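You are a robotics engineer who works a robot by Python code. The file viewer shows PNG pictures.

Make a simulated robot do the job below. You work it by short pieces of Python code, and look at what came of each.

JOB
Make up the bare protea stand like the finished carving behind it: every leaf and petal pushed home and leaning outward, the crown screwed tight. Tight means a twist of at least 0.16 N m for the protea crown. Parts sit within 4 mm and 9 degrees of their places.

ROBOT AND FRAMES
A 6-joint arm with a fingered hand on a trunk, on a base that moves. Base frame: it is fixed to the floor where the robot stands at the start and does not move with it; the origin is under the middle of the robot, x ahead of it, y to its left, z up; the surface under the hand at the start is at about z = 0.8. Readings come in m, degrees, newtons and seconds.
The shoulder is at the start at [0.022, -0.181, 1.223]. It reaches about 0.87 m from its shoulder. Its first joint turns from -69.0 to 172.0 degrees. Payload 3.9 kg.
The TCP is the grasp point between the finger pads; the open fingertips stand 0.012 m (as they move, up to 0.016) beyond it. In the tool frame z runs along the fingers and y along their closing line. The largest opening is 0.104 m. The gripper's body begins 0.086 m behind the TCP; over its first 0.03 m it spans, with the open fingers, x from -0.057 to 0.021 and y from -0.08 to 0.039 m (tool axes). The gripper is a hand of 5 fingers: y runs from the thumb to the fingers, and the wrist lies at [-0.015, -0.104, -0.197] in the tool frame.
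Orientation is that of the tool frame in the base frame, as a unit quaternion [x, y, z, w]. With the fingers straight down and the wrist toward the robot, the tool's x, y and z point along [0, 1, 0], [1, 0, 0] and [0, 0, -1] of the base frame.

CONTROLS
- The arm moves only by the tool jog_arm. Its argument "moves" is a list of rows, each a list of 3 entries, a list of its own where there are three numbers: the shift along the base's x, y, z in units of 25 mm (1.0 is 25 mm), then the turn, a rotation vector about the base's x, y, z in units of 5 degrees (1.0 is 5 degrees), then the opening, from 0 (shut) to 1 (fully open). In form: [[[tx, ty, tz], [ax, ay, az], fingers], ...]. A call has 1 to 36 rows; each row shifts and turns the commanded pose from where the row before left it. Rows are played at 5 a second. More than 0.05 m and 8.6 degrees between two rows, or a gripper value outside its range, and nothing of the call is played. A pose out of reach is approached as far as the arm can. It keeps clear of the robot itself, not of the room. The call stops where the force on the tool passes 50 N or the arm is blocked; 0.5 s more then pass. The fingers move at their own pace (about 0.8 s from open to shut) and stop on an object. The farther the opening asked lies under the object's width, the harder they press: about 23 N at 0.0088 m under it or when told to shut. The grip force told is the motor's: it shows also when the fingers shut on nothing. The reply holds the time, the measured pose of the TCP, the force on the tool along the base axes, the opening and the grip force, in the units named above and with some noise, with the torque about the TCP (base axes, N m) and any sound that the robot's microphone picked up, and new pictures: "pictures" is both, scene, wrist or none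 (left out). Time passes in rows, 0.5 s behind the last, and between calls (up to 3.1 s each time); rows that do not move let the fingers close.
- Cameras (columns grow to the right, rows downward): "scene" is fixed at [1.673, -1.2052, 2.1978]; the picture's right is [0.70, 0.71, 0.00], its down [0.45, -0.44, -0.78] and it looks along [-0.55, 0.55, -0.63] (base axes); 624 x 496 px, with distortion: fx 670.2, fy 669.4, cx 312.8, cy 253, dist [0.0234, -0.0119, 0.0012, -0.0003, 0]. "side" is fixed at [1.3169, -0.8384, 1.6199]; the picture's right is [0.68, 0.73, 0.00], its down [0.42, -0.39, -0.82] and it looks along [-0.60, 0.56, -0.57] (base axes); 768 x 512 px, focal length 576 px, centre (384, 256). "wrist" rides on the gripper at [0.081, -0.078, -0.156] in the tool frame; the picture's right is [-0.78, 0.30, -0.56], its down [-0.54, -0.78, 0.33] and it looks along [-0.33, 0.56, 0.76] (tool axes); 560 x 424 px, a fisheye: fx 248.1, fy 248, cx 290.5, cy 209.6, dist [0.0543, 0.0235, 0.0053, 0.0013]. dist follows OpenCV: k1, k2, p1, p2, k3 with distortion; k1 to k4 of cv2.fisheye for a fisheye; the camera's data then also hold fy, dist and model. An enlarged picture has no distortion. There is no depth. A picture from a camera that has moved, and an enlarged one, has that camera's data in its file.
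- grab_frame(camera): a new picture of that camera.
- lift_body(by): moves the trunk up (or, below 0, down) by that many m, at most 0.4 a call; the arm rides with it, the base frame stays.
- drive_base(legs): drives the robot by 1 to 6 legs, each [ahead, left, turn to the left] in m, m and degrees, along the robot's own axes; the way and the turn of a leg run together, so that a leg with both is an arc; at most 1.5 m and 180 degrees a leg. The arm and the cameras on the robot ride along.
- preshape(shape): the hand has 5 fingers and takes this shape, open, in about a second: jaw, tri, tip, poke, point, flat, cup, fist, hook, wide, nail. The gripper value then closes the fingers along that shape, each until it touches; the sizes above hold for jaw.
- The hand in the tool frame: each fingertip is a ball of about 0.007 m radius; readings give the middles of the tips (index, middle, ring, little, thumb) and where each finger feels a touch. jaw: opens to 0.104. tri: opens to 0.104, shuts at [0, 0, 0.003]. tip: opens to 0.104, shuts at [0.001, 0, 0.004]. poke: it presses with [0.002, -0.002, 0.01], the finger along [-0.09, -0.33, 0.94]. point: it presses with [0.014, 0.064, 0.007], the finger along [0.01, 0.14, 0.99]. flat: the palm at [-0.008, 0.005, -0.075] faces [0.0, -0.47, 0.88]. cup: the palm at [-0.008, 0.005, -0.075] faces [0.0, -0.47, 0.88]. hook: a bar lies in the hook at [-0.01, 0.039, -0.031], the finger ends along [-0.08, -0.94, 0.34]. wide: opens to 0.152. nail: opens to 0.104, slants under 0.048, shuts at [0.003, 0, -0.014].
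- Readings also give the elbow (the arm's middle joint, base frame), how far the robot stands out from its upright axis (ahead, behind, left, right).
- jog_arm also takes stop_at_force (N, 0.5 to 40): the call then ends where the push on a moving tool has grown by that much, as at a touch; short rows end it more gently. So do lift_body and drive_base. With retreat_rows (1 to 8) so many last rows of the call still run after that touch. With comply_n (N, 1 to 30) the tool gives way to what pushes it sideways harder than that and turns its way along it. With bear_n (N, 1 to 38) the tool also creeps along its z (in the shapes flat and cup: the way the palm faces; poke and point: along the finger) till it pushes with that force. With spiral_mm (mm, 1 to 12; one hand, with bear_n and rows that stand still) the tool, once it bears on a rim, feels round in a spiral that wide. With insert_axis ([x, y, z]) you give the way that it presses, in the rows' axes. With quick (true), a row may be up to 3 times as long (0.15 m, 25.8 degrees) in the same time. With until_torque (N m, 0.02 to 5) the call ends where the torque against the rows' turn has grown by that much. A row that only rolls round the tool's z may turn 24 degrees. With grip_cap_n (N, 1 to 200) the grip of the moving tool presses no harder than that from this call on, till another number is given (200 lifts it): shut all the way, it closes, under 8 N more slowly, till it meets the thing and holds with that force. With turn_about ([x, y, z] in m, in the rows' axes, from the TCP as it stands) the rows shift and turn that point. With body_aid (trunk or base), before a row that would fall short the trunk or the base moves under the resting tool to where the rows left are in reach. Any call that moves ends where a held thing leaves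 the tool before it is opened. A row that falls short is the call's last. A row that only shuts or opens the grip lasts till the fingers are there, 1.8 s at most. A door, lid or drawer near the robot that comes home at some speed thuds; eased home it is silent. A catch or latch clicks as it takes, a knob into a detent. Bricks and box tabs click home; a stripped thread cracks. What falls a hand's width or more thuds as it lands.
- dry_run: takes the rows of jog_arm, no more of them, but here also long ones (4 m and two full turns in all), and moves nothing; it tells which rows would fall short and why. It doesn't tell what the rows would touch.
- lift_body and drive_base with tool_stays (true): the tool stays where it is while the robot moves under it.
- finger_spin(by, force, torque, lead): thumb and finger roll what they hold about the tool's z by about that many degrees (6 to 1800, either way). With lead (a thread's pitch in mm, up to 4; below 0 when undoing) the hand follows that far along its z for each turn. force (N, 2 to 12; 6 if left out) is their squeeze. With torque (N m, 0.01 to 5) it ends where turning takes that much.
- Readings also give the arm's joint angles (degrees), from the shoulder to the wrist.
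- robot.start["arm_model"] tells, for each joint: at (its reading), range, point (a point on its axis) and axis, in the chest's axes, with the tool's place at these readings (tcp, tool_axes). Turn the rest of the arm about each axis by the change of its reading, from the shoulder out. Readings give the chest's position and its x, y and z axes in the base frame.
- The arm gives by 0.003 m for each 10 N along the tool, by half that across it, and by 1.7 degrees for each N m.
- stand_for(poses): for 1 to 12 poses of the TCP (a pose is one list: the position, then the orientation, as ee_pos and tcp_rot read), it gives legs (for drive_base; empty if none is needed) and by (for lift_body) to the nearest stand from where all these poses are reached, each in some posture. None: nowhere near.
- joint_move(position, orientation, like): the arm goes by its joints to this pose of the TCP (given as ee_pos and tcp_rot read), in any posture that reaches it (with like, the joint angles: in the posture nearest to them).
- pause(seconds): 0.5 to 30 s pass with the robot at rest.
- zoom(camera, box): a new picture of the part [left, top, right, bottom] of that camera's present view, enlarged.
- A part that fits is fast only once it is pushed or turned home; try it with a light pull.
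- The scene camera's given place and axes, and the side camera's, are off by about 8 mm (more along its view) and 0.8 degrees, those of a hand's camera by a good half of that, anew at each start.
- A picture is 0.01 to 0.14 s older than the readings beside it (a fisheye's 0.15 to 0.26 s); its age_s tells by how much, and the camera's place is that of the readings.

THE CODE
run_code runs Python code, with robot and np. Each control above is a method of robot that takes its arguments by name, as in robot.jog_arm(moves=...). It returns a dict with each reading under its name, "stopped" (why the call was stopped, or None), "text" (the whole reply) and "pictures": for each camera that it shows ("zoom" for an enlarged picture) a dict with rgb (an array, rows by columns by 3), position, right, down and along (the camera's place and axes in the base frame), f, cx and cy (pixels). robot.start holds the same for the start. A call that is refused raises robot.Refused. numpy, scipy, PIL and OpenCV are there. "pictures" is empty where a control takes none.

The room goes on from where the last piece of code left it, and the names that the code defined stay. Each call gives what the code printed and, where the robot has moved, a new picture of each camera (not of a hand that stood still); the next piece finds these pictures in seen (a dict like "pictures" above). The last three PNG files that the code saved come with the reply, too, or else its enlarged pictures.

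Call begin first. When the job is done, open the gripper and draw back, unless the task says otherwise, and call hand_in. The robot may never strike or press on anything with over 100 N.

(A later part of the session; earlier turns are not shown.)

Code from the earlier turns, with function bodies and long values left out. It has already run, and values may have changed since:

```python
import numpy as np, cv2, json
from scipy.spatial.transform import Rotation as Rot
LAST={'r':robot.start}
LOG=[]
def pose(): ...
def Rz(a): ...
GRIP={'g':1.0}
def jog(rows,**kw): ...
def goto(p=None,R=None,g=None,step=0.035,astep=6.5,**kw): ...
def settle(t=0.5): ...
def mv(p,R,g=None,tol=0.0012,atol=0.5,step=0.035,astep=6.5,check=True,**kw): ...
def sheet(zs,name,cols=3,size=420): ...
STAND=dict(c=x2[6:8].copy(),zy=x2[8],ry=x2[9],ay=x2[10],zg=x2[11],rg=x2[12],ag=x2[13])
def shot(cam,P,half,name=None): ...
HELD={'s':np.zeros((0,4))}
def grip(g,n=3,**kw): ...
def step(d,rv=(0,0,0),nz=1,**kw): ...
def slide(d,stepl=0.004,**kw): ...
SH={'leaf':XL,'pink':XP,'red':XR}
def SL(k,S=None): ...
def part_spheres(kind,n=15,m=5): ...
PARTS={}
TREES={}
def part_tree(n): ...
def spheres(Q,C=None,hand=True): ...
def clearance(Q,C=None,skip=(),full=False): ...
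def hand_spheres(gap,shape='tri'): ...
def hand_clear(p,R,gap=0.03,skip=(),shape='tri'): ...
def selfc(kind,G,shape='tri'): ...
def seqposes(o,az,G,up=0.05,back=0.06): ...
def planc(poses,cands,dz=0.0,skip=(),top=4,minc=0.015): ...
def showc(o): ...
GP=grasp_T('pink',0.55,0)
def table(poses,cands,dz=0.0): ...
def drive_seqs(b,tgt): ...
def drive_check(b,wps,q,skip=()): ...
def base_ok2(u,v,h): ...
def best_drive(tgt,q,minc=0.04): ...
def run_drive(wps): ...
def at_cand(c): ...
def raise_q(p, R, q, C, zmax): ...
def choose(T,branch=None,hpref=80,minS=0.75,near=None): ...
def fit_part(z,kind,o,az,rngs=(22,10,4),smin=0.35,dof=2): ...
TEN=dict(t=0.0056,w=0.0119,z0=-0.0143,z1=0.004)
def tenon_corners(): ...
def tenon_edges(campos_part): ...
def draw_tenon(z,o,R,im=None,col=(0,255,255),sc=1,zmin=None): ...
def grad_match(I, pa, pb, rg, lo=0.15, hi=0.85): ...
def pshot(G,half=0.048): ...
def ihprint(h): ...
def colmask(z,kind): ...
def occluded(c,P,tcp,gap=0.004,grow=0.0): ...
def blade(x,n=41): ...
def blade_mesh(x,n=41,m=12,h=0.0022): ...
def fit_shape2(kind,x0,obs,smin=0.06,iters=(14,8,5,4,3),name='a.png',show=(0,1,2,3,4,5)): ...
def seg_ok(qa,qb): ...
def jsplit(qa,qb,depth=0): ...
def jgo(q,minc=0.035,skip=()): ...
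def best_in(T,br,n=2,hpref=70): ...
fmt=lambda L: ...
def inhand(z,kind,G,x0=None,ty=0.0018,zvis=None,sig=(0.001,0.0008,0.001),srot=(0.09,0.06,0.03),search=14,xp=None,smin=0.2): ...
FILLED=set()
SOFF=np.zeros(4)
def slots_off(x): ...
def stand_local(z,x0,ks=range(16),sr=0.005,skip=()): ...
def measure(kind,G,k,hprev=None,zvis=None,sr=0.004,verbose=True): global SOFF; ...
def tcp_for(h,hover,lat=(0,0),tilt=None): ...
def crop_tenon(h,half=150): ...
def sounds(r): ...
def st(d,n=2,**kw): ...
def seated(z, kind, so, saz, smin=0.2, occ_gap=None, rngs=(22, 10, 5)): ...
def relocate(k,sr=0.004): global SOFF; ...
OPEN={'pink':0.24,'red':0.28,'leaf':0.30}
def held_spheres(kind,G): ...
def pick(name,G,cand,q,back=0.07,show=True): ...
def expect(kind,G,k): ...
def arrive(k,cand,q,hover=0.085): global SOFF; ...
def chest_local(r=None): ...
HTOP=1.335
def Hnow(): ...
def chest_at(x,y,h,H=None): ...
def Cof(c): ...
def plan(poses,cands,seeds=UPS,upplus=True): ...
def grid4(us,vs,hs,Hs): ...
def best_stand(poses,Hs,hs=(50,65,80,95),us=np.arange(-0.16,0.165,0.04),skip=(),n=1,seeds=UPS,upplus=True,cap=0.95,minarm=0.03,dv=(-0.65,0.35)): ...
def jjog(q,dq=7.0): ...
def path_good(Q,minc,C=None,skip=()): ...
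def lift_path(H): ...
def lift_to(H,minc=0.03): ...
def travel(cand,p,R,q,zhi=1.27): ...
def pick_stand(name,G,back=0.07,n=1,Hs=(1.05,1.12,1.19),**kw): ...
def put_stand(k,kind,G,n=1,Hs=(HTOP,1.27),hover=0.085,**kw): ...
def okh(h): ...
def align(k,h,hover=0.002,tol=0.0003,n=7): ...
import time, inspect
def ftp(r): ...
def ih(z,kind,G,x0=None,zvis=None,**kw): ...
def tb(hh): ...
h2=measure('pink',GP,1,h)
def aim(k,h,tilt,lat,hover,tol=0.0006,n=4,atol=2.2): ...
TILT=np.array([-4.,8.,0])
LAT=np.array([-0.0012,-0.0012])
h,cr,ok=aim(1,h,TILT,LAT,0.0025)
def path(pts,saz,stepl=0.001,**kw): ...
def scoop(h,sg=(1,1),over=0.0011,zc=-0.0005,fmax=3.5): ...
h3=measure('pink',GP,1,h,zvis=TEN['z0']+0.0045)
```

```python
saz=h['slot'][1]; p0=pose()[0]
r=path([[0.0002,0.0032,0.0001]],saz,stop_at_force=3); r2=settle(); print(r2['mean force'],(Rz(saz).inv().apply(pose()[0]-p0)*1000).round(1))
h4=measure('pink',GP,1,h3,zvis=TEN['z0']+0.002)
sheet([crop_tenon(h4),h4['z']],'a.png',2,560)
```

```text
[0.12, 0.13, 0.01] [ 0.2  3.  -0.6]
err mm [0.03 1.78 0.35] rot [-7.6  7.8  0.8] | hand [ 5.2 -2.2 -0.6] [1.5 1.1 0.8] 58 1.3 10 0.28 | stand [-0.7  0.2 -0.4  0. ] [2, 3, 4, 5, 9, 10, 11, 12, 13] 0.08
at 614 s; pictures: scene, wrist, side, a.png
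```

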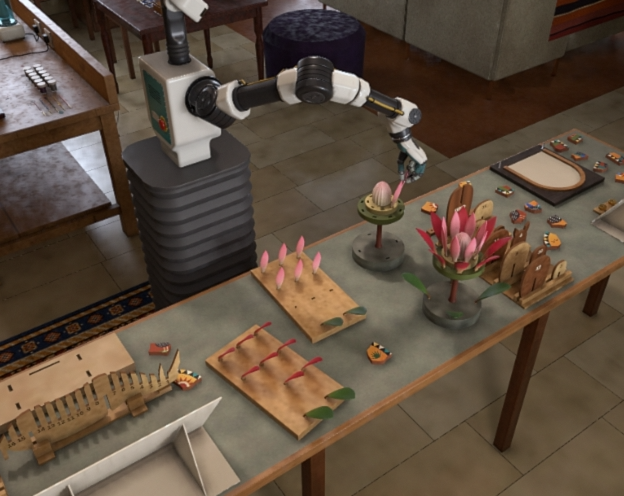

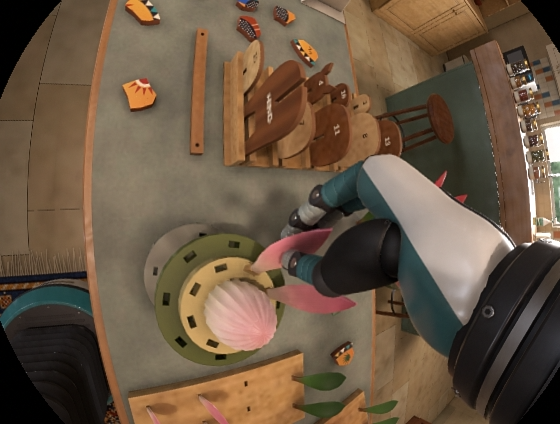

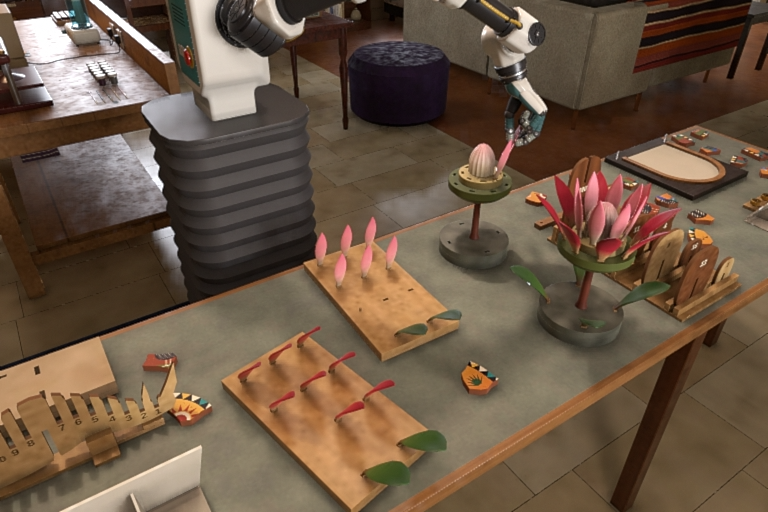

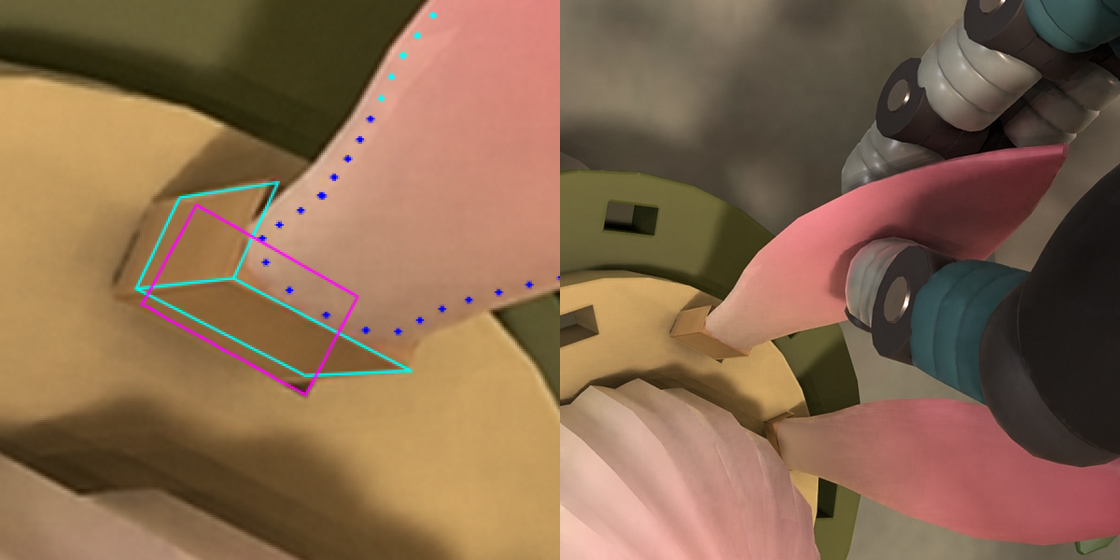

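```python
step([0,0,0.012],nz=0); settle(); h=measure('pink',GP,1,h4)
saz=h['slot'][1]; EXP=[]
def ex(d,nz=0):
    global h
    p0,R0_=pose(); e0=h['err'].copy(); q0=np.array(LAST['r']['joint angles'])
    step(Rz(saz).apply(np.array(d)/1000),nz=nz); settle(); h=measure('pink',GP,1,h,verbose=False); p1,R1=pose()
    b=lambda p,R: p+R.apply(tb(h)/1000)
    dr=Rz(saz).inv().apply(b(p1,R1)-b(p0,R0_))*1000; dv=(h['err']-e0)*1000; dq=np.array(LAST['r']['joint angles'])-q0
    EXP.append((d,dr,dv,dq)); print(d,'read',dr.round(1),'seen',dv.round(1),'dq',dq[[0,1,3,4,5,6]].round(1),tb(h).round(1))
for d in [(0,0,0)]*3+[(0,0,-0.7)]*5+[(0,-0.7,0)]*5+[(0,0.7,0)]*4+[(0.7,0,0)]*3+[(-0.7,0,0)]*4: ex(d)
sheet([crop_tenon(h)],'a.png',1,400)
```

```text
err mm [-0.89  2.02 11.44] rot [-6.9  8.3  0.6] | hand [ 5.8 -1.6 -0.6] [1.4 1.2 1.4] 59 1.0 10 0.62 | stand [-0.2 -0.2  0.1 -0. ] [2, 3, 4, 5, 9, 10, 11, 12, 13] 0.07
(0, 0, 0) read [-0.  -0.2  0.1] seen [ 0.2  0.2 -0.2] dq [0.  0.  0.1 0.  0.  0. ] [-0.9 -6.1 79.9]
(0, 0, 0) read [0.  0.  0.1] seen [ 0. -0.  0.] dq [0. 0. 0. 0. 0. 0.] [-0.9 -6.1 79.9]
(0, 0, 0) read [ 0.   0.  -0.1] seen [-0. -0. -0.] dq [0. 0. 0. 0. 0. 0.] [-0.9 -6.1 79.9]
(0, 0, -0.7) read [ 0.2  0.5 -0.4] seen [ 0. -0. -0.] dq [-0.2  0.1 -0.1  0.2 -0.1 -0.1] [-0.9 -6.1 79.9]
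(0, 0, -0.7) read [-0.4  1.  -0.8] seen [ 0.2  0.1 -0.6] dq [ 0.   0.   0.  -0.1  0.   0.1] [-0.8 -6.1 79.7]
(0, 0, -0.7) read [-1.  -0.8  0.4] seen [-0.3 -0.3 -1. ] dq [ 0.  -0.1  0.1 -0.2 -0.1  0.1] [-0.9 -6.1 79.8]
(0, 0, -0.7) read [ 1.3  0.3 -1.1] seen [-1.3 -2.2  0.6] dq [-0.3  0.1 -0.2  0.3 -0.2 -0.1] [-3.9 -8.3 79.2]
(0, 0, -0.7) read [-0.4 -0.6 -1.9] seen [-0.3 -0.6 -0.9] dq [ 0.  -0.1  0.1 -0.1 -0.1  0.1] [-3.9 -8.2 79.2]
(0, -0.7, 0) read [-0.1  0.1  0. ] seen [ 0.9  3.6 -0.9] dq [0.  0.  0.  0.  0.1 0. ] [-0.2 -7.2 79.4]
(0, -0.7, 0) read [ 0.  -0.7  0.8] seen [-0.4 -1.5  0.2] dq [ 0.2 -0.3  0.1 -0.4  0.1  0. ] [-0.2 -7.2 79.5]
(0, -0.7, 0) read [ 0.1 -0.1  0. ] seen [ 0.1  0.1 -0. ] dq [0.  0.  0.  0.1 0.  0. ] [-0.2 -7.2 79.5]
(0, -0.7, 0) read [-0.9 -1.7 -0.5] seen [ 0.3 -0.8 -0.6] dq [-0.1 -0.1 -0.1  0.  -0.1 -0.2] [-0.2 -7.2 79.4]
(0, -0.7, 0) read [ 1.1 -0.7  0.4] seen [ 0.3 -0.9  0.4] dq [ 0.1 -0.1 -0.1 -0.1  0.1 -0.1] [-0.2 -7.2 79.4]
(0, 0.7, 0) read [-1.5  2.   0.8] seen [-0.3  1.7  1.2] dq [0.1 0.3 0.1 0.1 0.1 0.1] [-0.2 -7.2 79.5]
(0, 0.7, 0) read [ 2.4 -0.3 -0.6] seen [ 0.8  0.5 -1. ] dq [-0.3  0.1 -0.2  0.3 -0.2 -0.1] [-0.2 -7.2 79.5]
(0, 0.7, 0) read [-1.   1.7  0.4] seen [-0.4  0.6  0.3] dq [0.  0.1 0.1 0.  0.  0.2] [-0.2 -7.2 79.4]
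(0, 0.7, 0) read [ 0.   0.  -0.1] seen [ 3.3  0.9 -2. ] dq [0. 0. 0. 0. 0. 0.] [ 0.9 -3.6 80.4]
(0.7, 0, 0) read [ 1.   0.1 -0.1] seen [ 0.8 -0.1  0.2] dq [-0.2  0.2 -0.2  0.3 -0.1 -0.2] [ 0.2 -3.4 80.3]
(0.7, 0, 0) read [ 1.7 -1.5  0.2] seen [ 1.  -0.4  0.4] dq [-0.1  0.  -0.2  0.2  0.1 -0.3] [ 0.3 -3.5 80.1]
(0.7, 0, 0) read [ 0.6  0.1 -0. ] seen [ 1.7  0.5 -0.9] dq [ 0.   0.  -0.2  0.2  0.  -0.2] [ 1.4 -2.3 80.9]
(-0.7, 0, 0) read [-0.5  0.9  0.2] seen [ 0.1 -0.4  0.5] dq [0.  0.  0.1 0.  0.  0.1] [ 0.3 -1.8 80.4]
(-0.7, 0, 0) read [-0.9  0.4 -0.9] seen [-2.6 -0.5  0.9] dq [ 0.2 -0.1  0.2 -0.3  0.   0.2] [ 0.3 -4.  79.9]
(-0.7, 0, 0) read [-1.6  0.3  1. ] seen [-1.5  0.5  0.1] dq [ 0.2 -0.1  0.3 -0.4  0.1  0.4] [ 0.2 -4.  80.1]
(-0.7, 0, 0) read [-0.4 -0.4  0.1] seen [-0.4 -0.5  0.1] dq [ 0.1 -0.1  0.1 -0.2  0.   0. ] [ 0.3 -4.  80.1]
at 638 s; pictures: scene, wrist, side, a.png
```

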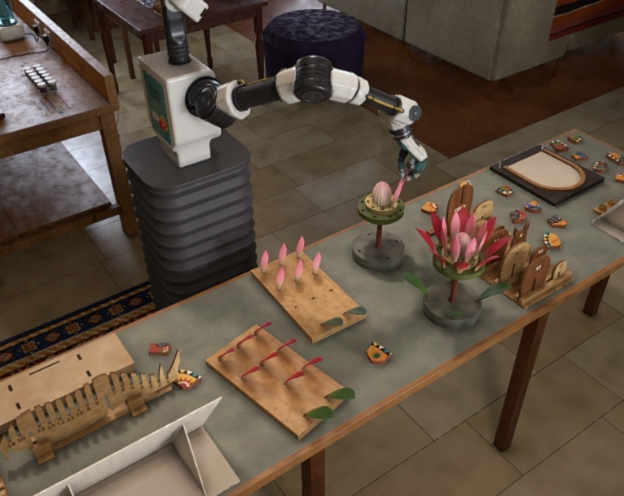

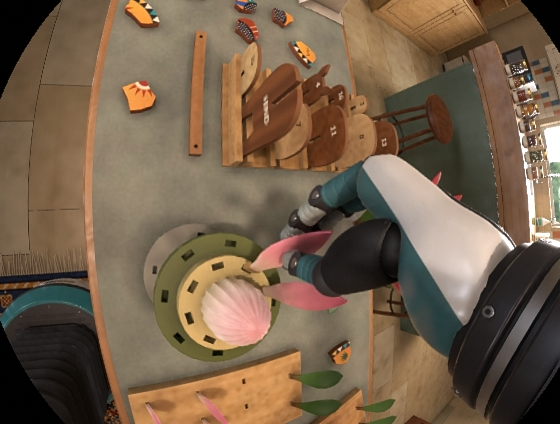

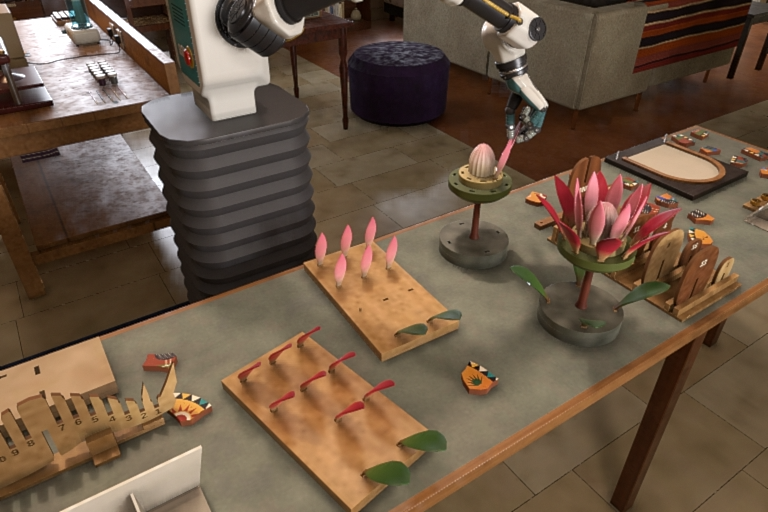

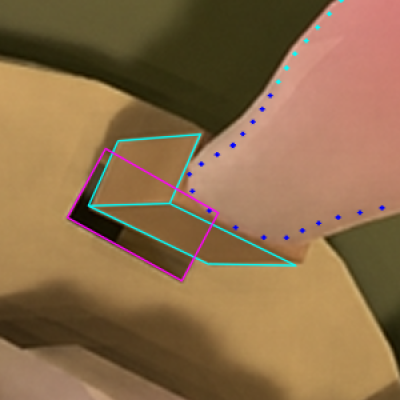

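```python
TILT=np.array([-7.,11.,0]); LAT=np.array([-0.0013,-0.0016])
h,cr,ok=aim(1,h,TILT,LAT,0.003,tol=0.0007); print(ok)
def dip(h,f=1.2):
    p0=pose()[0]; r=slide([0,0,-(h['err'][2]+0.003)],0.0006,stop_at_force=f); r2=settle()
    print('  dip',bool(r['stopped']),round((pose()[0]-p0)[2]*1000,1),r2['mean force']); return r
if ok:
    r=dip(h); h=measure('pink',GP,1,h); cr.append(crop_tenon(h))
sheet(cr[-3:],'a.png',3,420)
```

```text
err mm [-1.85 -1.15  7.13] rot [-6.8 10.9  0.4] | hand [ 4.2 -0.5 -2.8] [1.3 1.2 1.2] 58 0.9 10 0.44 | stand [-0.5  0.2 -0.5  0.1] [1, 2, 3, 4, 5, 9, 10, 11, 12, 13] 0.09
err mm [-1.2  -1.76  3.61] rot [-6.8 10.9  0.5] | hand [ 4.2 -0.5 -2.9] [1.3 1.2 1.2] 58 1.0 10 0.53 | stand [-1.9 -0.8  0.3  0.1] [2, 3, 4, 5, 9, 10, 11, 12, 13] 0.11
True
  dip False -6.8 [0.02, 0.08, 0.19]
err mm [-0.31 -1.73 -4.14] rot [-6.7 10.8 -0.3] | hand [ 4.2 -0.2 -2.1] [1.  1.4 1.7] 55 1.1 10 1.11 | stand [-0.1 -0.9  0.6  0.1] [2, 3, 4, 5, 9, 10, 11, 12, 13] 0.1
at 645 s; pictures: scene, wrist, side, a.png
```

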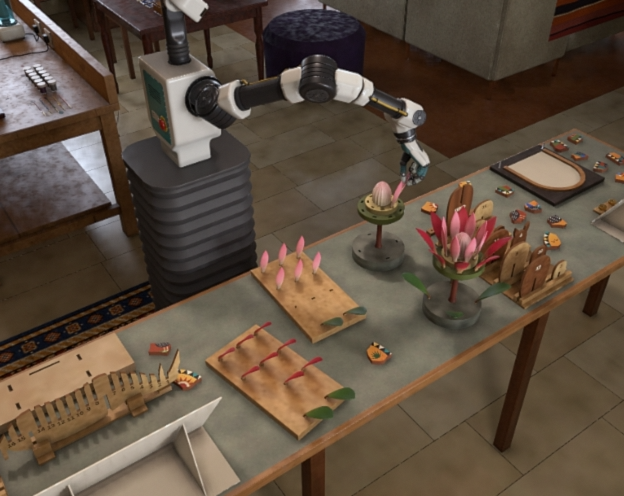

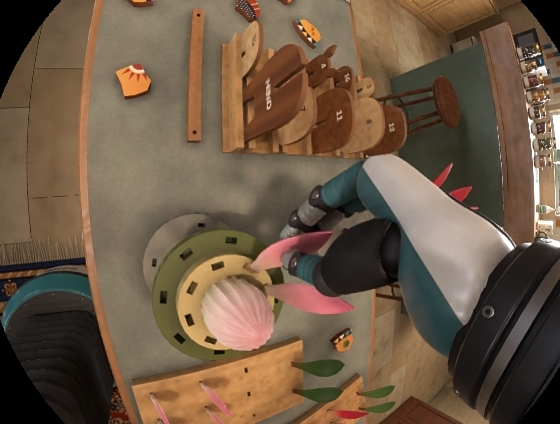

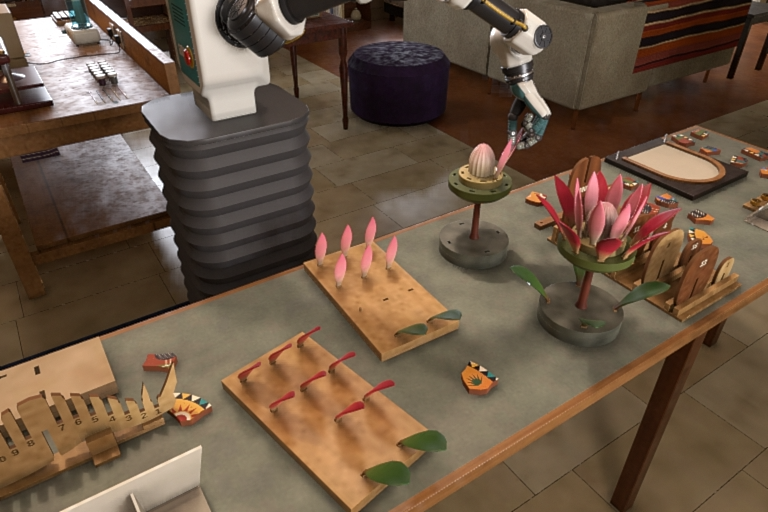

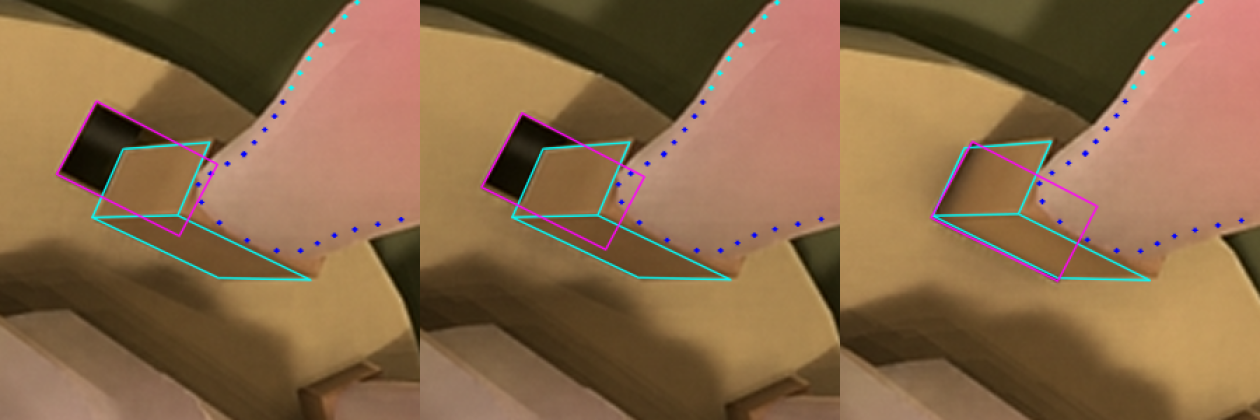

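```python
p0=pose()[0]; r=slide([0,0,-0.003],0.0006,stop_at_force=1.2); r2=settle(); print((pose()[0]-p0)*1000,r2['mean force'])
z=pshot(GP,0.05); zz=shot('wrist',h['slot'][0]+[0,0,0.005],0.025); z2=shot('side',h['slot'][0]+[0,0,0.01],0.05)
sheet([zz,z2],'a.png',2,600)
```

```text
STOPPED stopped in row 6: the force on the tool changed by as much as was asked; the commanded pose now lies on the row's line, as far along as the tool got
[-1.3  0.7 -1.7] [0.25, 0.48, 1.07]
at 647 s; pictures: scene, wrist, side, a.png
```

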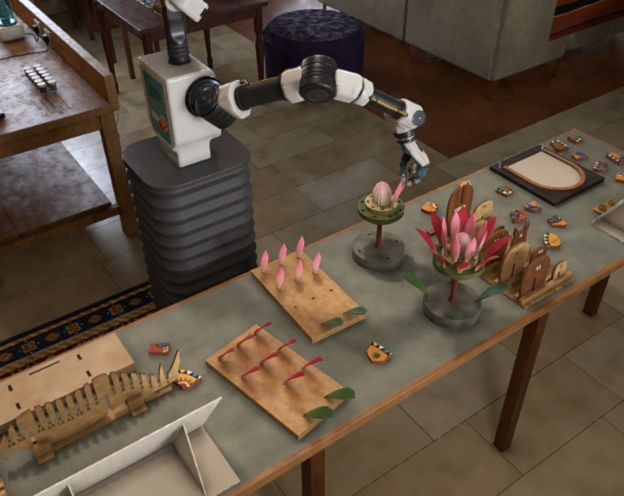

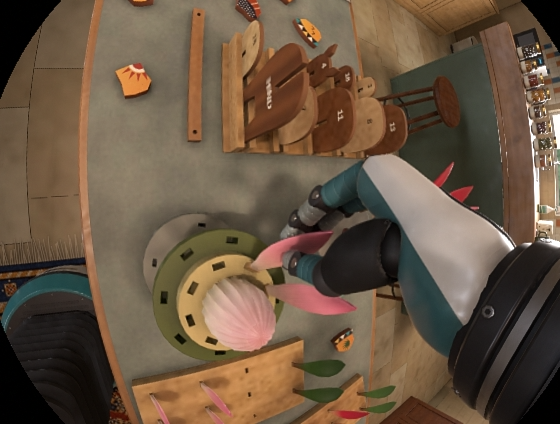

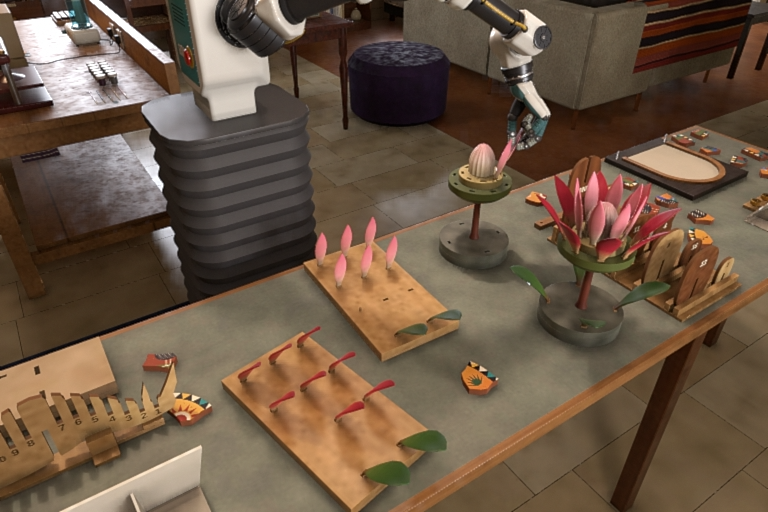

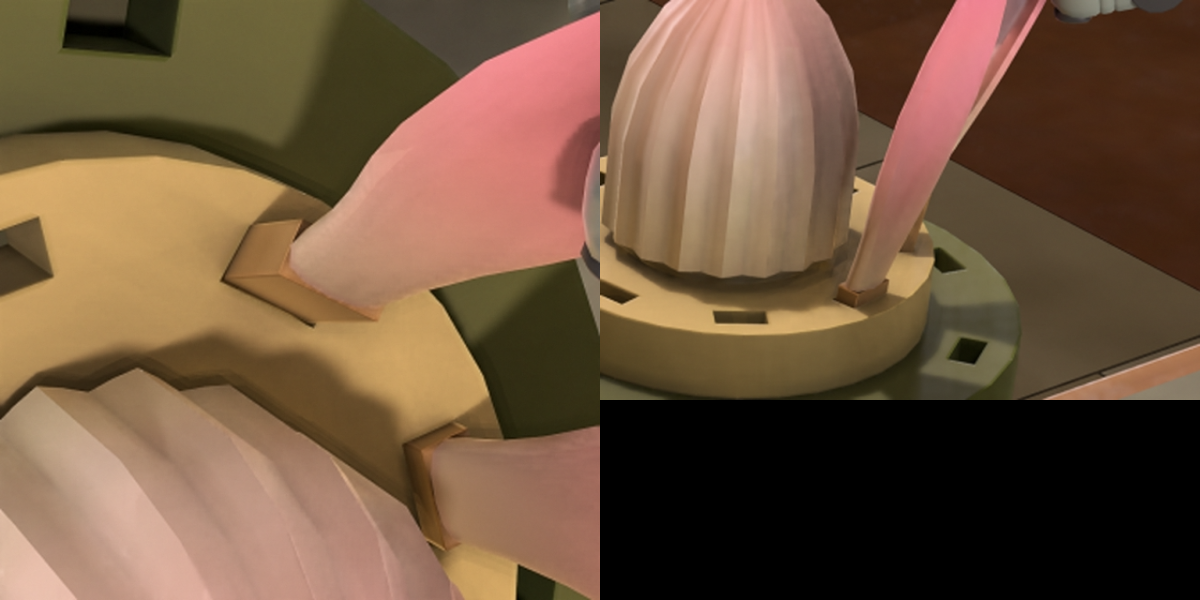

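```python
def upright(h,rot,sink=0.002,n=None,f=4):
    so,saz=h['slot']; D=Rz(saz)*Rot.from_rotvec(-np.radians([rot[0],rot[1],0]))*Rz(saz).inv(); rv=D.as_rotvec(degrees=True)
    n=n or max(2,int(np.ceil(np.linalg.norm(rv)/1.2))); p,R=pose(); piv=so+[0,0,-0.001]; rows=[]; pp=p
    for i in range(1,n+1):
        pn=piv+Rot.from_rotvec(np.radians(rv)*i/n).apply(p-piv)-[0,0,sink*i/n]; rows.append([((pn-pp)/0.025).tolist(),(rv/n/5).tolist(),GRIP['g']]); pp=pn
    r=jog(rows,stop_at_force=f); r2=settle(); print('  upright',bool(r['stopped']),Rz(saz).inv().apply(r2['mean force']).round(1)); return r
r=upright(h,h['rot'])
h5=measure('pink',GP,1,h,zvis=TEN['z0']+0.006)
sheet([crop_tenon(h5),h5['z']],'a.png',2,560)
```

```text
upright False [ 0.2 -0.1  0.3]
err mm [ 1.25 -1.57 -8.49] rot [-1.1 -1.  -0.6] | hand [ 3.2 -1.1 -1.7] [0.9 1.4 1.7] 53 1.3 10 0.5 | stand [-0.3 -1.3  0.  -0. ] [2, 3, 4, 5, 9, 10, 11, 12, 13, 14, 15] 0.13
at 650 s; pictures: scene, wrist, side, a.png
```

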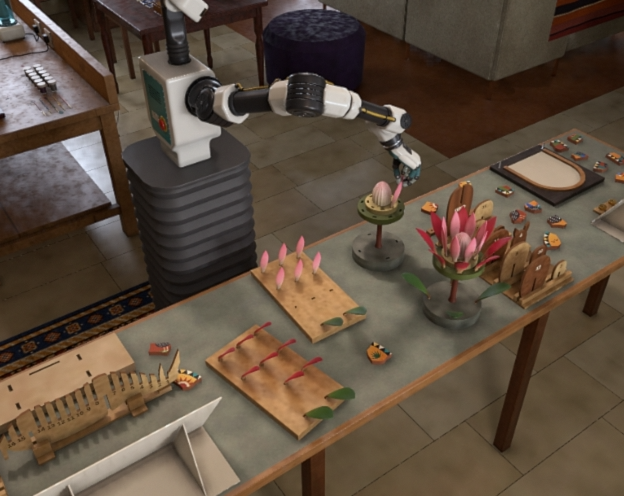

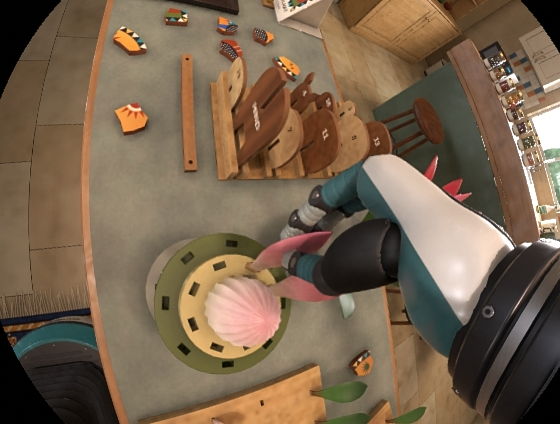

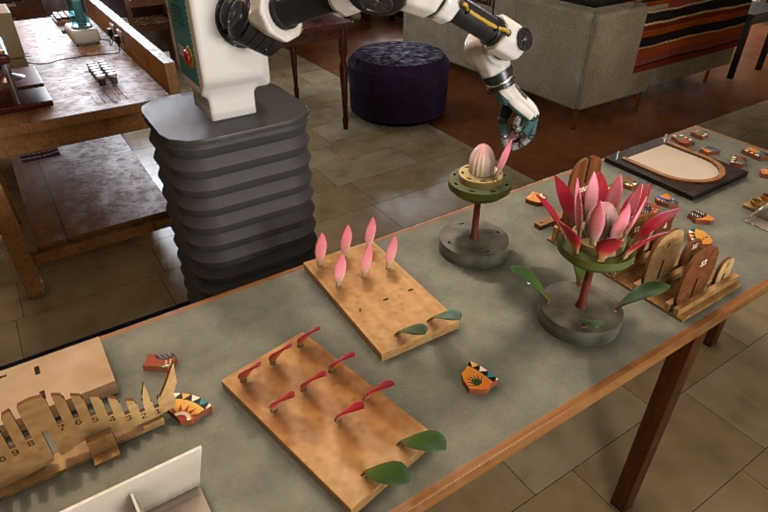

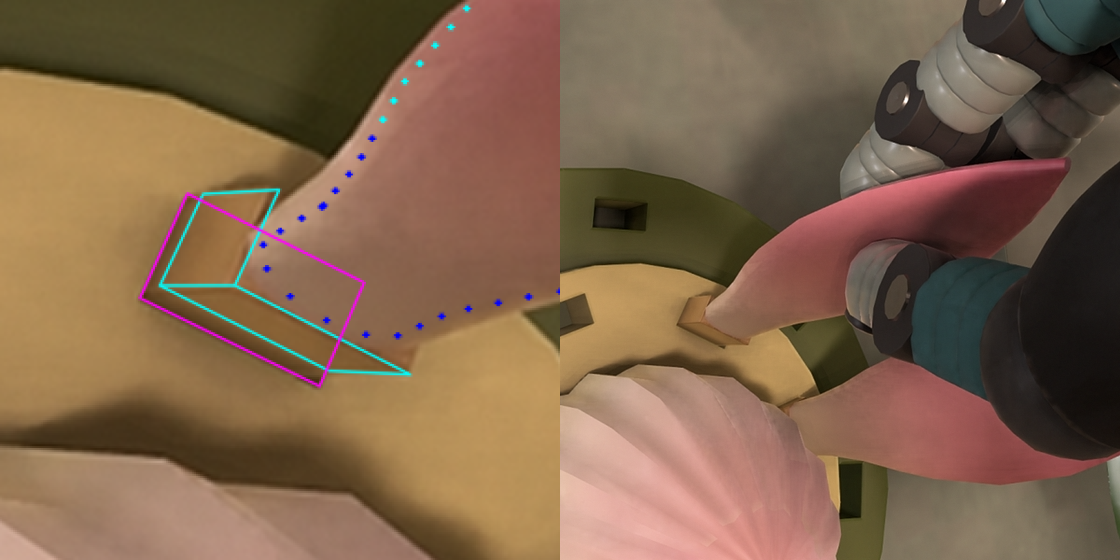

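```python
def home(h,dmax=0.016,fh=8.5,first=0.004):
    saz=h['slot'][1]; F0=np.array(LAST['r']['mean force'])*0; p0=pose()[0]
    r=slide([0,0,-first],0.001,stop_at_force=2.5); grip(0,2,grip_cap_n=23); tot=first if not r['stopped'] else (p0-pose()[0])[2]; out=[]
    while tot<dmax:
        r=slide([0,0,-0.0015],0.00075,stop_at_force=11); r2=settle(); F=Rz(saz).inv().apply(r2['mean force']); tot+=0.0015
        out.append((round((p0-pose()[0])[2]*1000,1),F.round(1).tolist()))
        if F[2]>fh or r['stopped']: break
    print('  home',out); return F
F=home(h5)
zz=shot('wrist',h5['slot'][0]+[0,0,0.005],0.025); z=pshot(GP,0.05)
sheet([zz,z],'a.png',2,600)
```

```text
home [(np.float64(6.1), [-0.2, -0.2, -0.1]), (np.float64(7.3), [-0.6, 0.8, -0.0]), (np.float64(7.8), [0.2, 0.0, -0.1]), (np.float64(10.0), [0.0, -0.1, 0.0]), (np.float64(11.6), [0.5, 0.4, 2.1]), (np.float64(11.5), [1.0, -0.5, 5.1]), (np.float64(11.7), [0.8, -0.0, 7.5]), (np.float64(12.5), [1.3, 0.2, 10.9])]
at 663 s; pictures: scene, wrist, side, a.png
```

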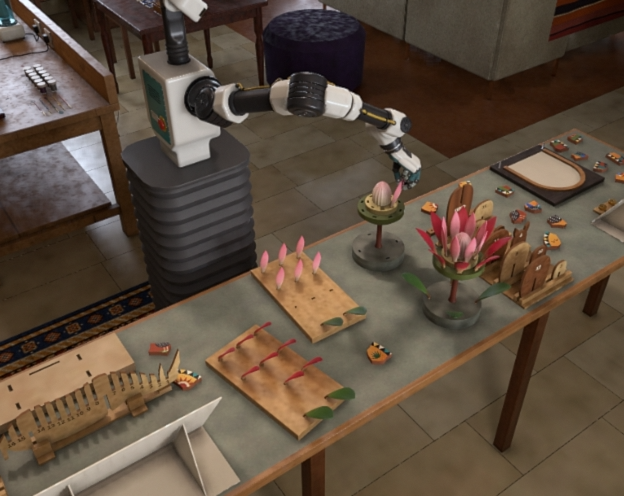

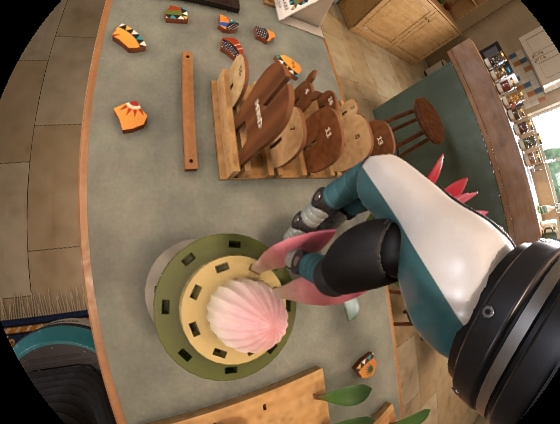

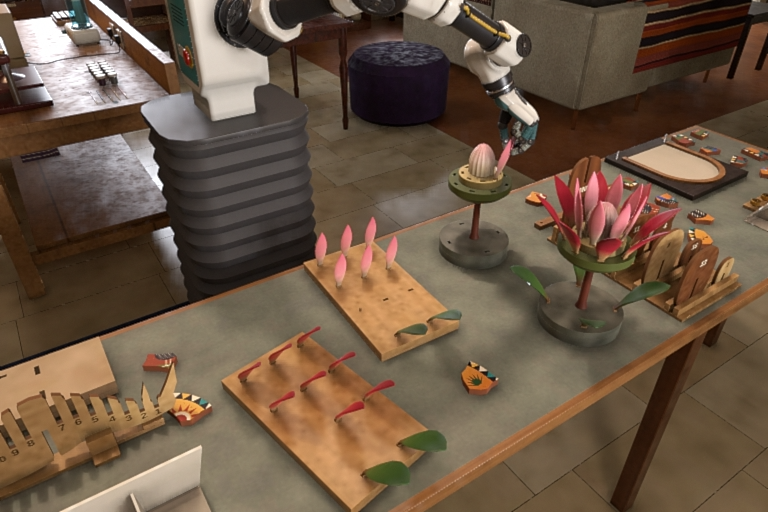

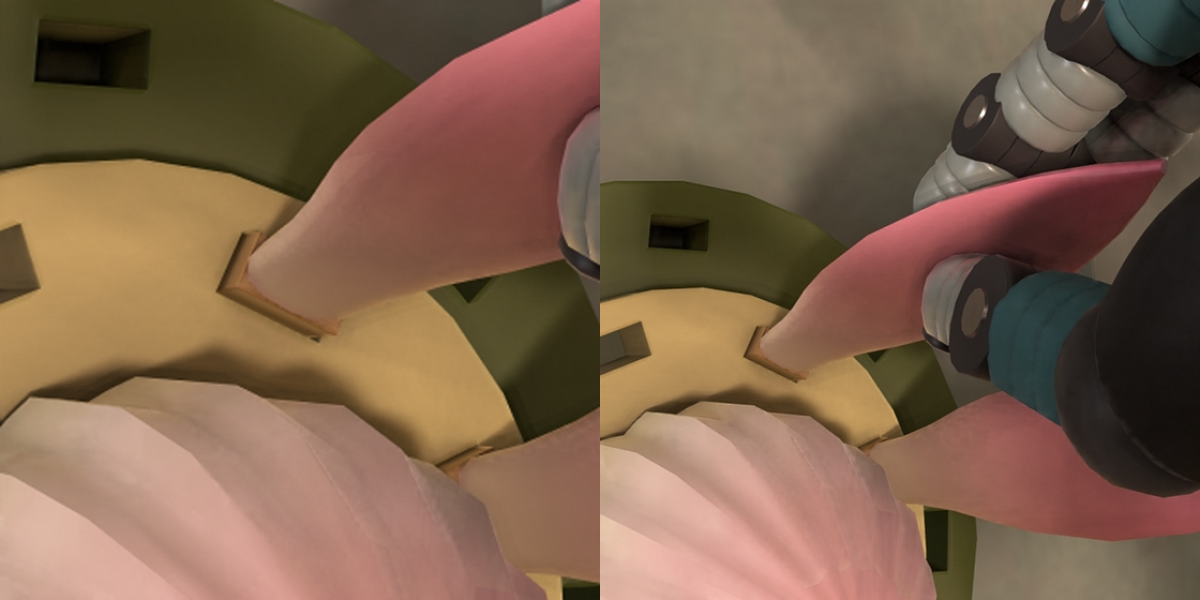

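```python
def release(k,F,back=0.06):
    name,kind=HELD['name'],HELD['kind']; saz=SL(k)[1]
    up=max(0,(F[2]-3)/2.0)*0.001
    if up>0.0005: slide([0,0,up],0.001)
    r=jog([[[0,0,0],[0,0,0],g] for g in (0.05,0.1,0.16,OPEN[kind])]); R=pose()[1]
    HELD['s']=np.zeros((0,4)); PARTS[name][1:]=SL(k); FILLED.add(k)
    r=slide(-R.apply([0,0,back]),0.006,stop_at_force=3)
    if r['stopped']: raise RuntimeError('touched while drawing back')
    settle()
def check(k,kind):
    global SOFF
    zc=STAND['zb'] if k>=16 else 1.012; ctr=np.r_[STAND['c']+SOFF[:2],zc]
    zs=shot('wrist',ctr*0.75+SL(k)[0]*0.25,0.082 if k<16 else 0.095); x,n,e=stand_local(zs,SOFF,range(16) if k<16 else range(16,20),0.004)
    if x is not None: SOFF=x
    so,saz=slots_off(SOFF)[k]; z=shot('wrist',so+Rz(saz).apply(blade(SH[kind],3)[0][1])*0.8,0.06); s=seated(z,kind,so,saz)
    zz=shot('wrist',so+[0,0,0.004],0.02)
    if s: print('  seated',k,s['tilt'],s['dz'],s['mad'])
    return [zz,s['im'] if s else z]
print(OPEN)
release(1,F); ims=check(1,'pink'); sheet(ims,'a.png',2,560)
```

```text
{'pink': 0.24, 'red': 0.28, 'leaf': 0.3}
  seated 1 [-0.4  0.5] -0.5 0.65
at 670 s; pictures: scene, wrist, side, a.png
```

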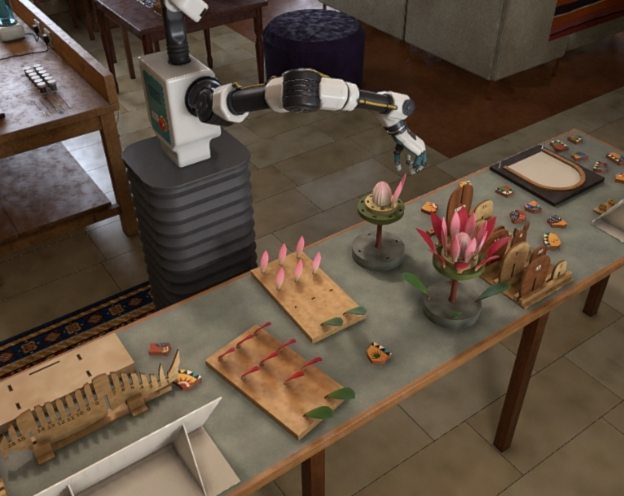

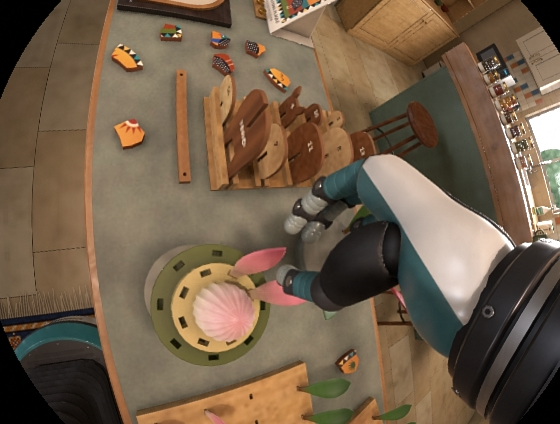

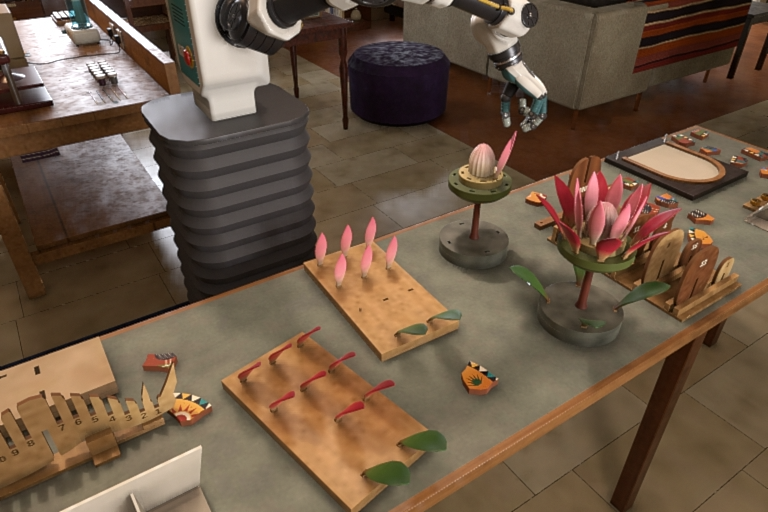

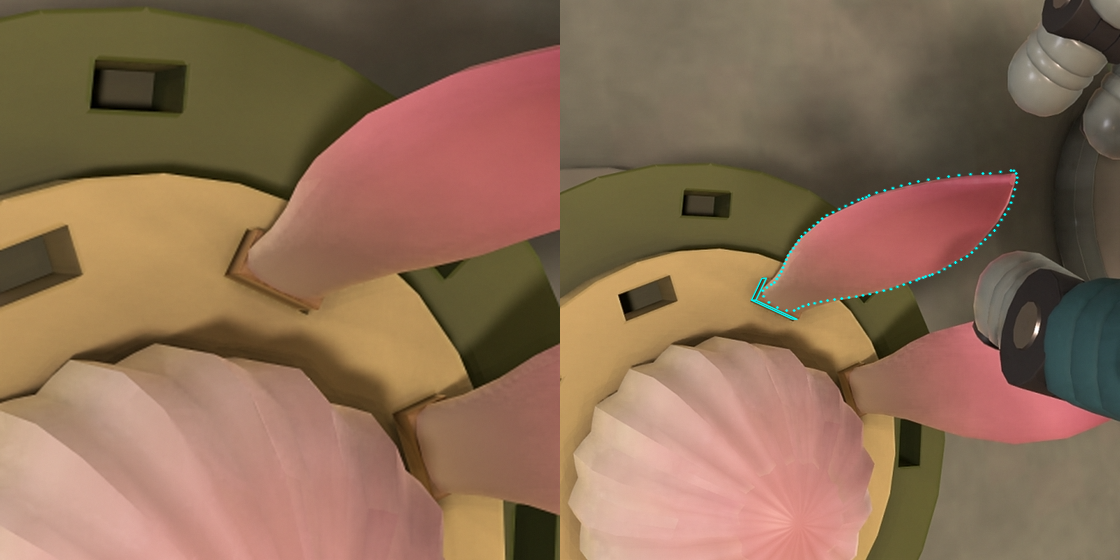

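```python
def rayu(h):
    so,saz=h['slot']; u=Rz(saz).inv().apply(h['z']['position']-so); return u/u[2]      # toward the camera, per unit height
def onrim(h,z=0.0004):
    e=h['err']; return (e-rayu(h)*(e[2]-z))[:2]
def aim2(k,h,tilt,lat,hov=0.006,tol=0.0005,n=5,atol=2.5):
    kind,G=HELD['kind'],HELD['G']; cr=[]
    def lat_at(h,z): return lat+rayu(h)[:2]*min(z,hov)
    if h['err'][2]>0.04:
        p,R=tcp_for(h,h['err'][2],(0.002,0),tilt); mv(p,R,step=0.01,astep=3)
        p,R=tcp_for(h,0.022,(0.001,0.001),tilt); r=slide(p-pose()[0],0.005,stop_at_force=2.5); assert not r['stopped'],'touched'
        settle(); h=measure(kind,G,k,h)
    if h['err'][2]>hov+0.004 or np.abs(h['rot']-tilt).max()>3.5:
        assert okh(h),'doubtful'
        zz=max(h['err'][2],hov+0.001); p,R=tcp_for(h,zz,lat_at(h,hov),tilt); goto(p,R,step=0.004,astep=2)
        if zz>hov+0.0015:
            p,R=tcp_for(h,hov+0.001,lat_at(h,hov),tilt); r=slide(p-pose()[0],0.004,stop_at_force=2.5); assert not r['stopped'],'touched'
        settle(); h=measure(kind,G,k,h)
    for it in range(n+1):
        cr.append(crop_tenon(h))
        if not okh(h):
            settle(); h=measure(kind,G,k,h)
            if not okh(h): print('measurement doubtful'); return h,cr,False
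        e=onrim(h)-lat; ea=np.abs(h['rot']-tilt).max()
        if np.abs(e).max()<tol*(1+it/5) and ea<atol*(1+it/8) and h['err'][2]<hov+0.003: return h,cr,True
        if it==n: break
        if ea>=atol: p,R=tcp_for(h,hov,lat_at(h,hov),tilt); goto(p,R,step=0.003,astep=1.5)
        else: step(Rz(h['slot'][1]).apply(np.r_[-e*0.9,0]+rayu(h)*(hov-h['err'][2])*0.6),nz=0)
        settle(); h=measure(kind,G,k,h)
    return h,cr,False
def enter(k,h,sg=(1,-1),tl=(10,7),off=(0.0010,0.0012),tries=4):
    kind,G=HELD['kind'],HELD['G']; sg=np.array(sg); tilt=np.array([-sg[1]*tl[1],sg[0]*tl[0],0.]); lat=-sg*np.array(off); CR=[]
    for a in range(tries):
        h,cr,ok=aim2(k,h,tilt,lat); CR.append(cr[-1])
        if not ok: return h,CR,False
        saz=h['slot'][1]; u=rayu(h); zh=h['err'][2]; p0=pose()[0]; rot=h['rot'].copy()
        r=path([-u*(zh+0.0065)],saz,stepl=0.0007,stop_at_force=1.2); r2=settle(); went=(p0-pose()[0])[2]
        print('  dip',bool(r['stopped']),round(went*1000,1),'of',round(zh*1000,1),Rz(saz).inv().apply(r2['mean force']).round(1))
        h=measure(kind,G,k,h); CR.append(crop_tenon(h)); e=onrim(h)*sg; print('  at rim',(e*1000).round(1)); good=True
        if r['stopped']:
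            if e.max()>0.0008 or e[0]<-0.0036 or e[1]<-0.0045: good=False
            else:
                d=(np.array([0.0010,0.0012])-e)*sg; path([[d[0],d[1],-0.0002]],saz,stepl=0.0008,stop_at_force=3); settle()
                h=measure(kind,G,k,h); CR.append(crop_tenon(h)); e=onrim(h)*sg; print('  after slide',(e*1000).round(1))
                if e.max()>0.0014: good=False
                else:
                    p0=pose()[0]; r=path([[0,0,-0.0025]],saz,stepl=0.0006,stop_at_force=1.5); print('  sink',bool(r['stopped']),round((p0-pose()[0])[2]*1000,1))
                    if np.abs(h['rot']-rot).max()<7: rot=h['rot']
        if good:
            r=upright(h,rot,sink=0.0015,f=3)
            if not r['stopped']:
                p0=pose()[0]; r=path([[0,0,-0.004]],saz,stepl=0.0008,stop_at_force=2.0); r2=settle(); F=Rz(saz).inv().apply(r2['mean force']); print('  deeper',bool(r['stopped']),round((p0-pose()[0])[2]*1000,1),F.round(1))
                if not r['stopped'] and F[2]<1.3:
                    h=measure(kind,G,k,h,zvis=TEN['z0']+0.008); CR.append(crop_tenon(h)); return h,CR,True
            h=measure(kind,G,k,h); CR.append(crop_tenon(h)); return h,CR,False
        step([0,0,0.005],nz=0); settle(); h=measure(kind,G,k,h)
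    return h,CR,False
src=inspect.getsource(pick).replace("(0.14,0.09,0.06,0.03,0.0,0.0,0.0,0.0)])","(0.14,0.09,0.06,0.03,0.0,0.0,0.0,0.0)],grip_cap_n=CAP)").replace("def pick(name,G,cand,q,back=0.07,show=True)","def pick(name,G,cand,q,back=0.07,show=True,CAP=6)")
exec(src)
for n in ['P0','P1','P2','P3','P4','P5']: print(n,PARTS[n][1].round(3),PARTS[n][2])
```

```text
P0 [ 0.396 -0.201  0.826] -10.766788738670988
P1 [ 0.408 -0.136  0.826] -10.766788738670988
P2 [ 0.421 -0.071  0.826] -10.766788738670988
P3 [ 0.49  -0.219  0.826] -10.766788738670988
P4 [ 0.502 -0.153  0.826] -10.766788738670988
P5 [ 0.514 -0.088  0.826] -10.766788738670988
at 670 s; pictures: none, as the robot has not moved
```

```python
def tiltv(sg=(1,-1),tl=(10,7)): return np.array([-sg[1]*tl[1],sg[0]*tl[0],0.])
def put_stand(k,kind,G,n=1,Hs=(HTOP,1.27),hover=0.085,tilt=tiltv(),**kw):
    h=expect(kind,G,k); return best_stand([tcp_for(h,-0.018),tcp_for(h,0.0,(0,0),tilt),tcp_for(h,hover,(0,0),tilt),tcp_for(h,hover)],Hs,n=n,**kw)
t0=time.time()
PS={}
for n in ['P5','P4','P3','P2','P1','P0']:
    PS[n]=pick_stand(n,GP); s,c,q,a=PS[n][0]; print(n,round(s,2),np.round(c,2),np.round(q),a)
KS={}
for k in range(2,8):
    KS[k]=put_stand(k,'pink',GP); 
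    if KS[k]: s,c,q,a=KS[k][0]; print(k,round(s,2),np.round(c,2),np.round(q),a)
    else: print(k,None)
print(time.time()-t0)
```

```text
P5 1.0 [ 0.04 -0.4  80.    1.19] [-35. 123.  89. -87.  55. -72.] (0.15112383552470476, 'bowl')
P4 0.96 [-0.04 -0.5  80.    1.19] [-45. 124.  68. -71.  50. -93.] (0.22559286081884855, 'bowl')
P3 1.0 [ 0.   -0.55 80.    1.19] [-39. 123.  79. -81.  53. -82.] (0.2320108575525736, 'dino')
P2 1.0 [-0.04 -0.4  80.    1.19] [-36. 125.  90. -86.  54. -70.] (0.16715638870900618, 'bowl')
P1 0.99 [-0.12 -0.5  80.    1.19] [-44. 125.  71. -73.  50. -89.] (0.23747677133011108, 'bowl')
P0 1.0 [-0.08 -0.55 80.    1.19] [-39. 125.  81. -81.  52. -79.] (0.24578423575431385, 'dino')
Traceback (most recent call last):
  File "code117", line 4, in put_stand
    h=expect(kind,G,k); return best_stand([tcp_for(h,-0.018),tcp_for(h,0.0,(0,0),tilt),tcp_for(h,hover,(0,0),tilt),tcp_for(h,hover)],Hs,n=n,**kw)
                               ~~~~~~~~~~^^^^^^^^^^^^^^^^^^^^^^^^^^^^^^^^^^^^^^^^^^^^^^^^^^^^^^^^^^^^^^^^^^^^^^^^^^^^^^^^^^^^^^^^^^^^^^^^^^^^^^^^
  File "code93", line 36, in best_stand
    S,rad=spheres(q,Cof(c)); a=clear_S(S[:,-7:],rad[-7:],skip)
                               ~~~~~~~^^^^^^^^^^^^^^^^^^^^^^^^
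  File "code62", line 50, in clear_S
    if near.any(): out.append((float((part_tree(n).query(F[near])[0]-rr[near]).min()-0.0035),n))
                                      ~~~~~~~~~^^^
  File "code62", line 42, in part_tree
    if key not in TREES: TREES[key]=cKDTree(place(PS[k][:,:3],o,az))
                                                  ~~^^^
KeyError: 'pink'
at 670 s; pictures: none, as the robot has not moved
```

```python
import linecache
PICKS=dict(PS)
PS={k:part_spheres(k) for k in SH}; TREES.clear()
import re
allsrc='\n'.join(''.join(linecache.getlines('code%d'%i)) for i in range(1,97))
for nm in ['path','dip','home','check','enter','aim','release','upright','scoop','ex','tb','ih','res','ftp','onrim','rayu','tiltv','TILT','LAT','EXP','PICKS','PUTS','src']:
    m=re.findall(r'(?m)^def %s\(|^%s='%(nm,nm),allsrc)
    if m: print('earlier name',nm,m)
PUTS={}
t0=time.time()
for k in range(2,8):
    PUTS[k]=put_stand(k,'pink',GP); 
    if PUTS[k]: s,c,q,a=PUTS[k][0]; print(k,round(s,2),np.round(c,2),np.round(q),a)
    else: print(k,None)
print(time.time()-t0)
```

```text
earlier name res ['def res(']
2 0.81 [-0.08  0.   65.    1.27] [-28. 111.  70. -32.  51. 118.] (0.09936074413962646, 'P6')
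3 0.92 [-0.12  0.2  50.    1.27] [-31. 112.  67. -29.  81.  62.] (0.09493113328722182, 'P6')
4 0.92 [-0.04  0.   65.    1.34] [-45. 120.  74. -27.  78.  37.] (0.09429814050585782, 'P6')
5 0.92 [ 0.12 -0.1  80.    1.34] [-33. 116.  95. -49.  80.  31.] (0.09421905781682337, 'P6')
6 0.84 [ 0.08 -0.15 80.    1.34] [-42. 127.  82. -58.  82. -16.] (0.11976139577976731, 'P6')
7 0.84 [-0.16  0.15 50.    1.27] [-36. 124.  62. -76.  63. -98.] (0.1757311800207882, 'crown2')
8.575919389724731
at 670 s; pictures: none, as the robot has not moved
```

```python
s,c,q,a=PICKS['P5'][0]; f1=pick('P5',GP,c,q)
s,c,q,a=PUTS[2][0]; h=arrive(2,c,q)
sheet([f1['im'],h['im']],'a.png',2,620)
```

```text
P5 found [-0.3  0.7  0.6] 65 0.47
  closed 0.0069 6.5 [-0.32, 0.24, 0.11] ['touch: [[0.0062, 0.0031, 0.0035], [-0.0086, 0.0025, 0.0028], -, -, [0.0006, -0.0023, 0.0017]]']
  lifted to [ 0.5308 -0.0886  1.021 ] 5.7
err mm [ 1.25 -2.02 81.49] rot [ 1.2 -0.2 -1. ] | hand [5.5 1.6 2. ] [-3.2 -0.7  4.3] 40 2.1 10 0.58 | stand [ 1.5 -0.7 -1.2 -0. ] [2, 3, 4, 5, 6, 7, 8, 9, 10, 11, 12, 13, 14, 15] 0.11
at 715 s; pictures: scene, wrist, side, a.png
```

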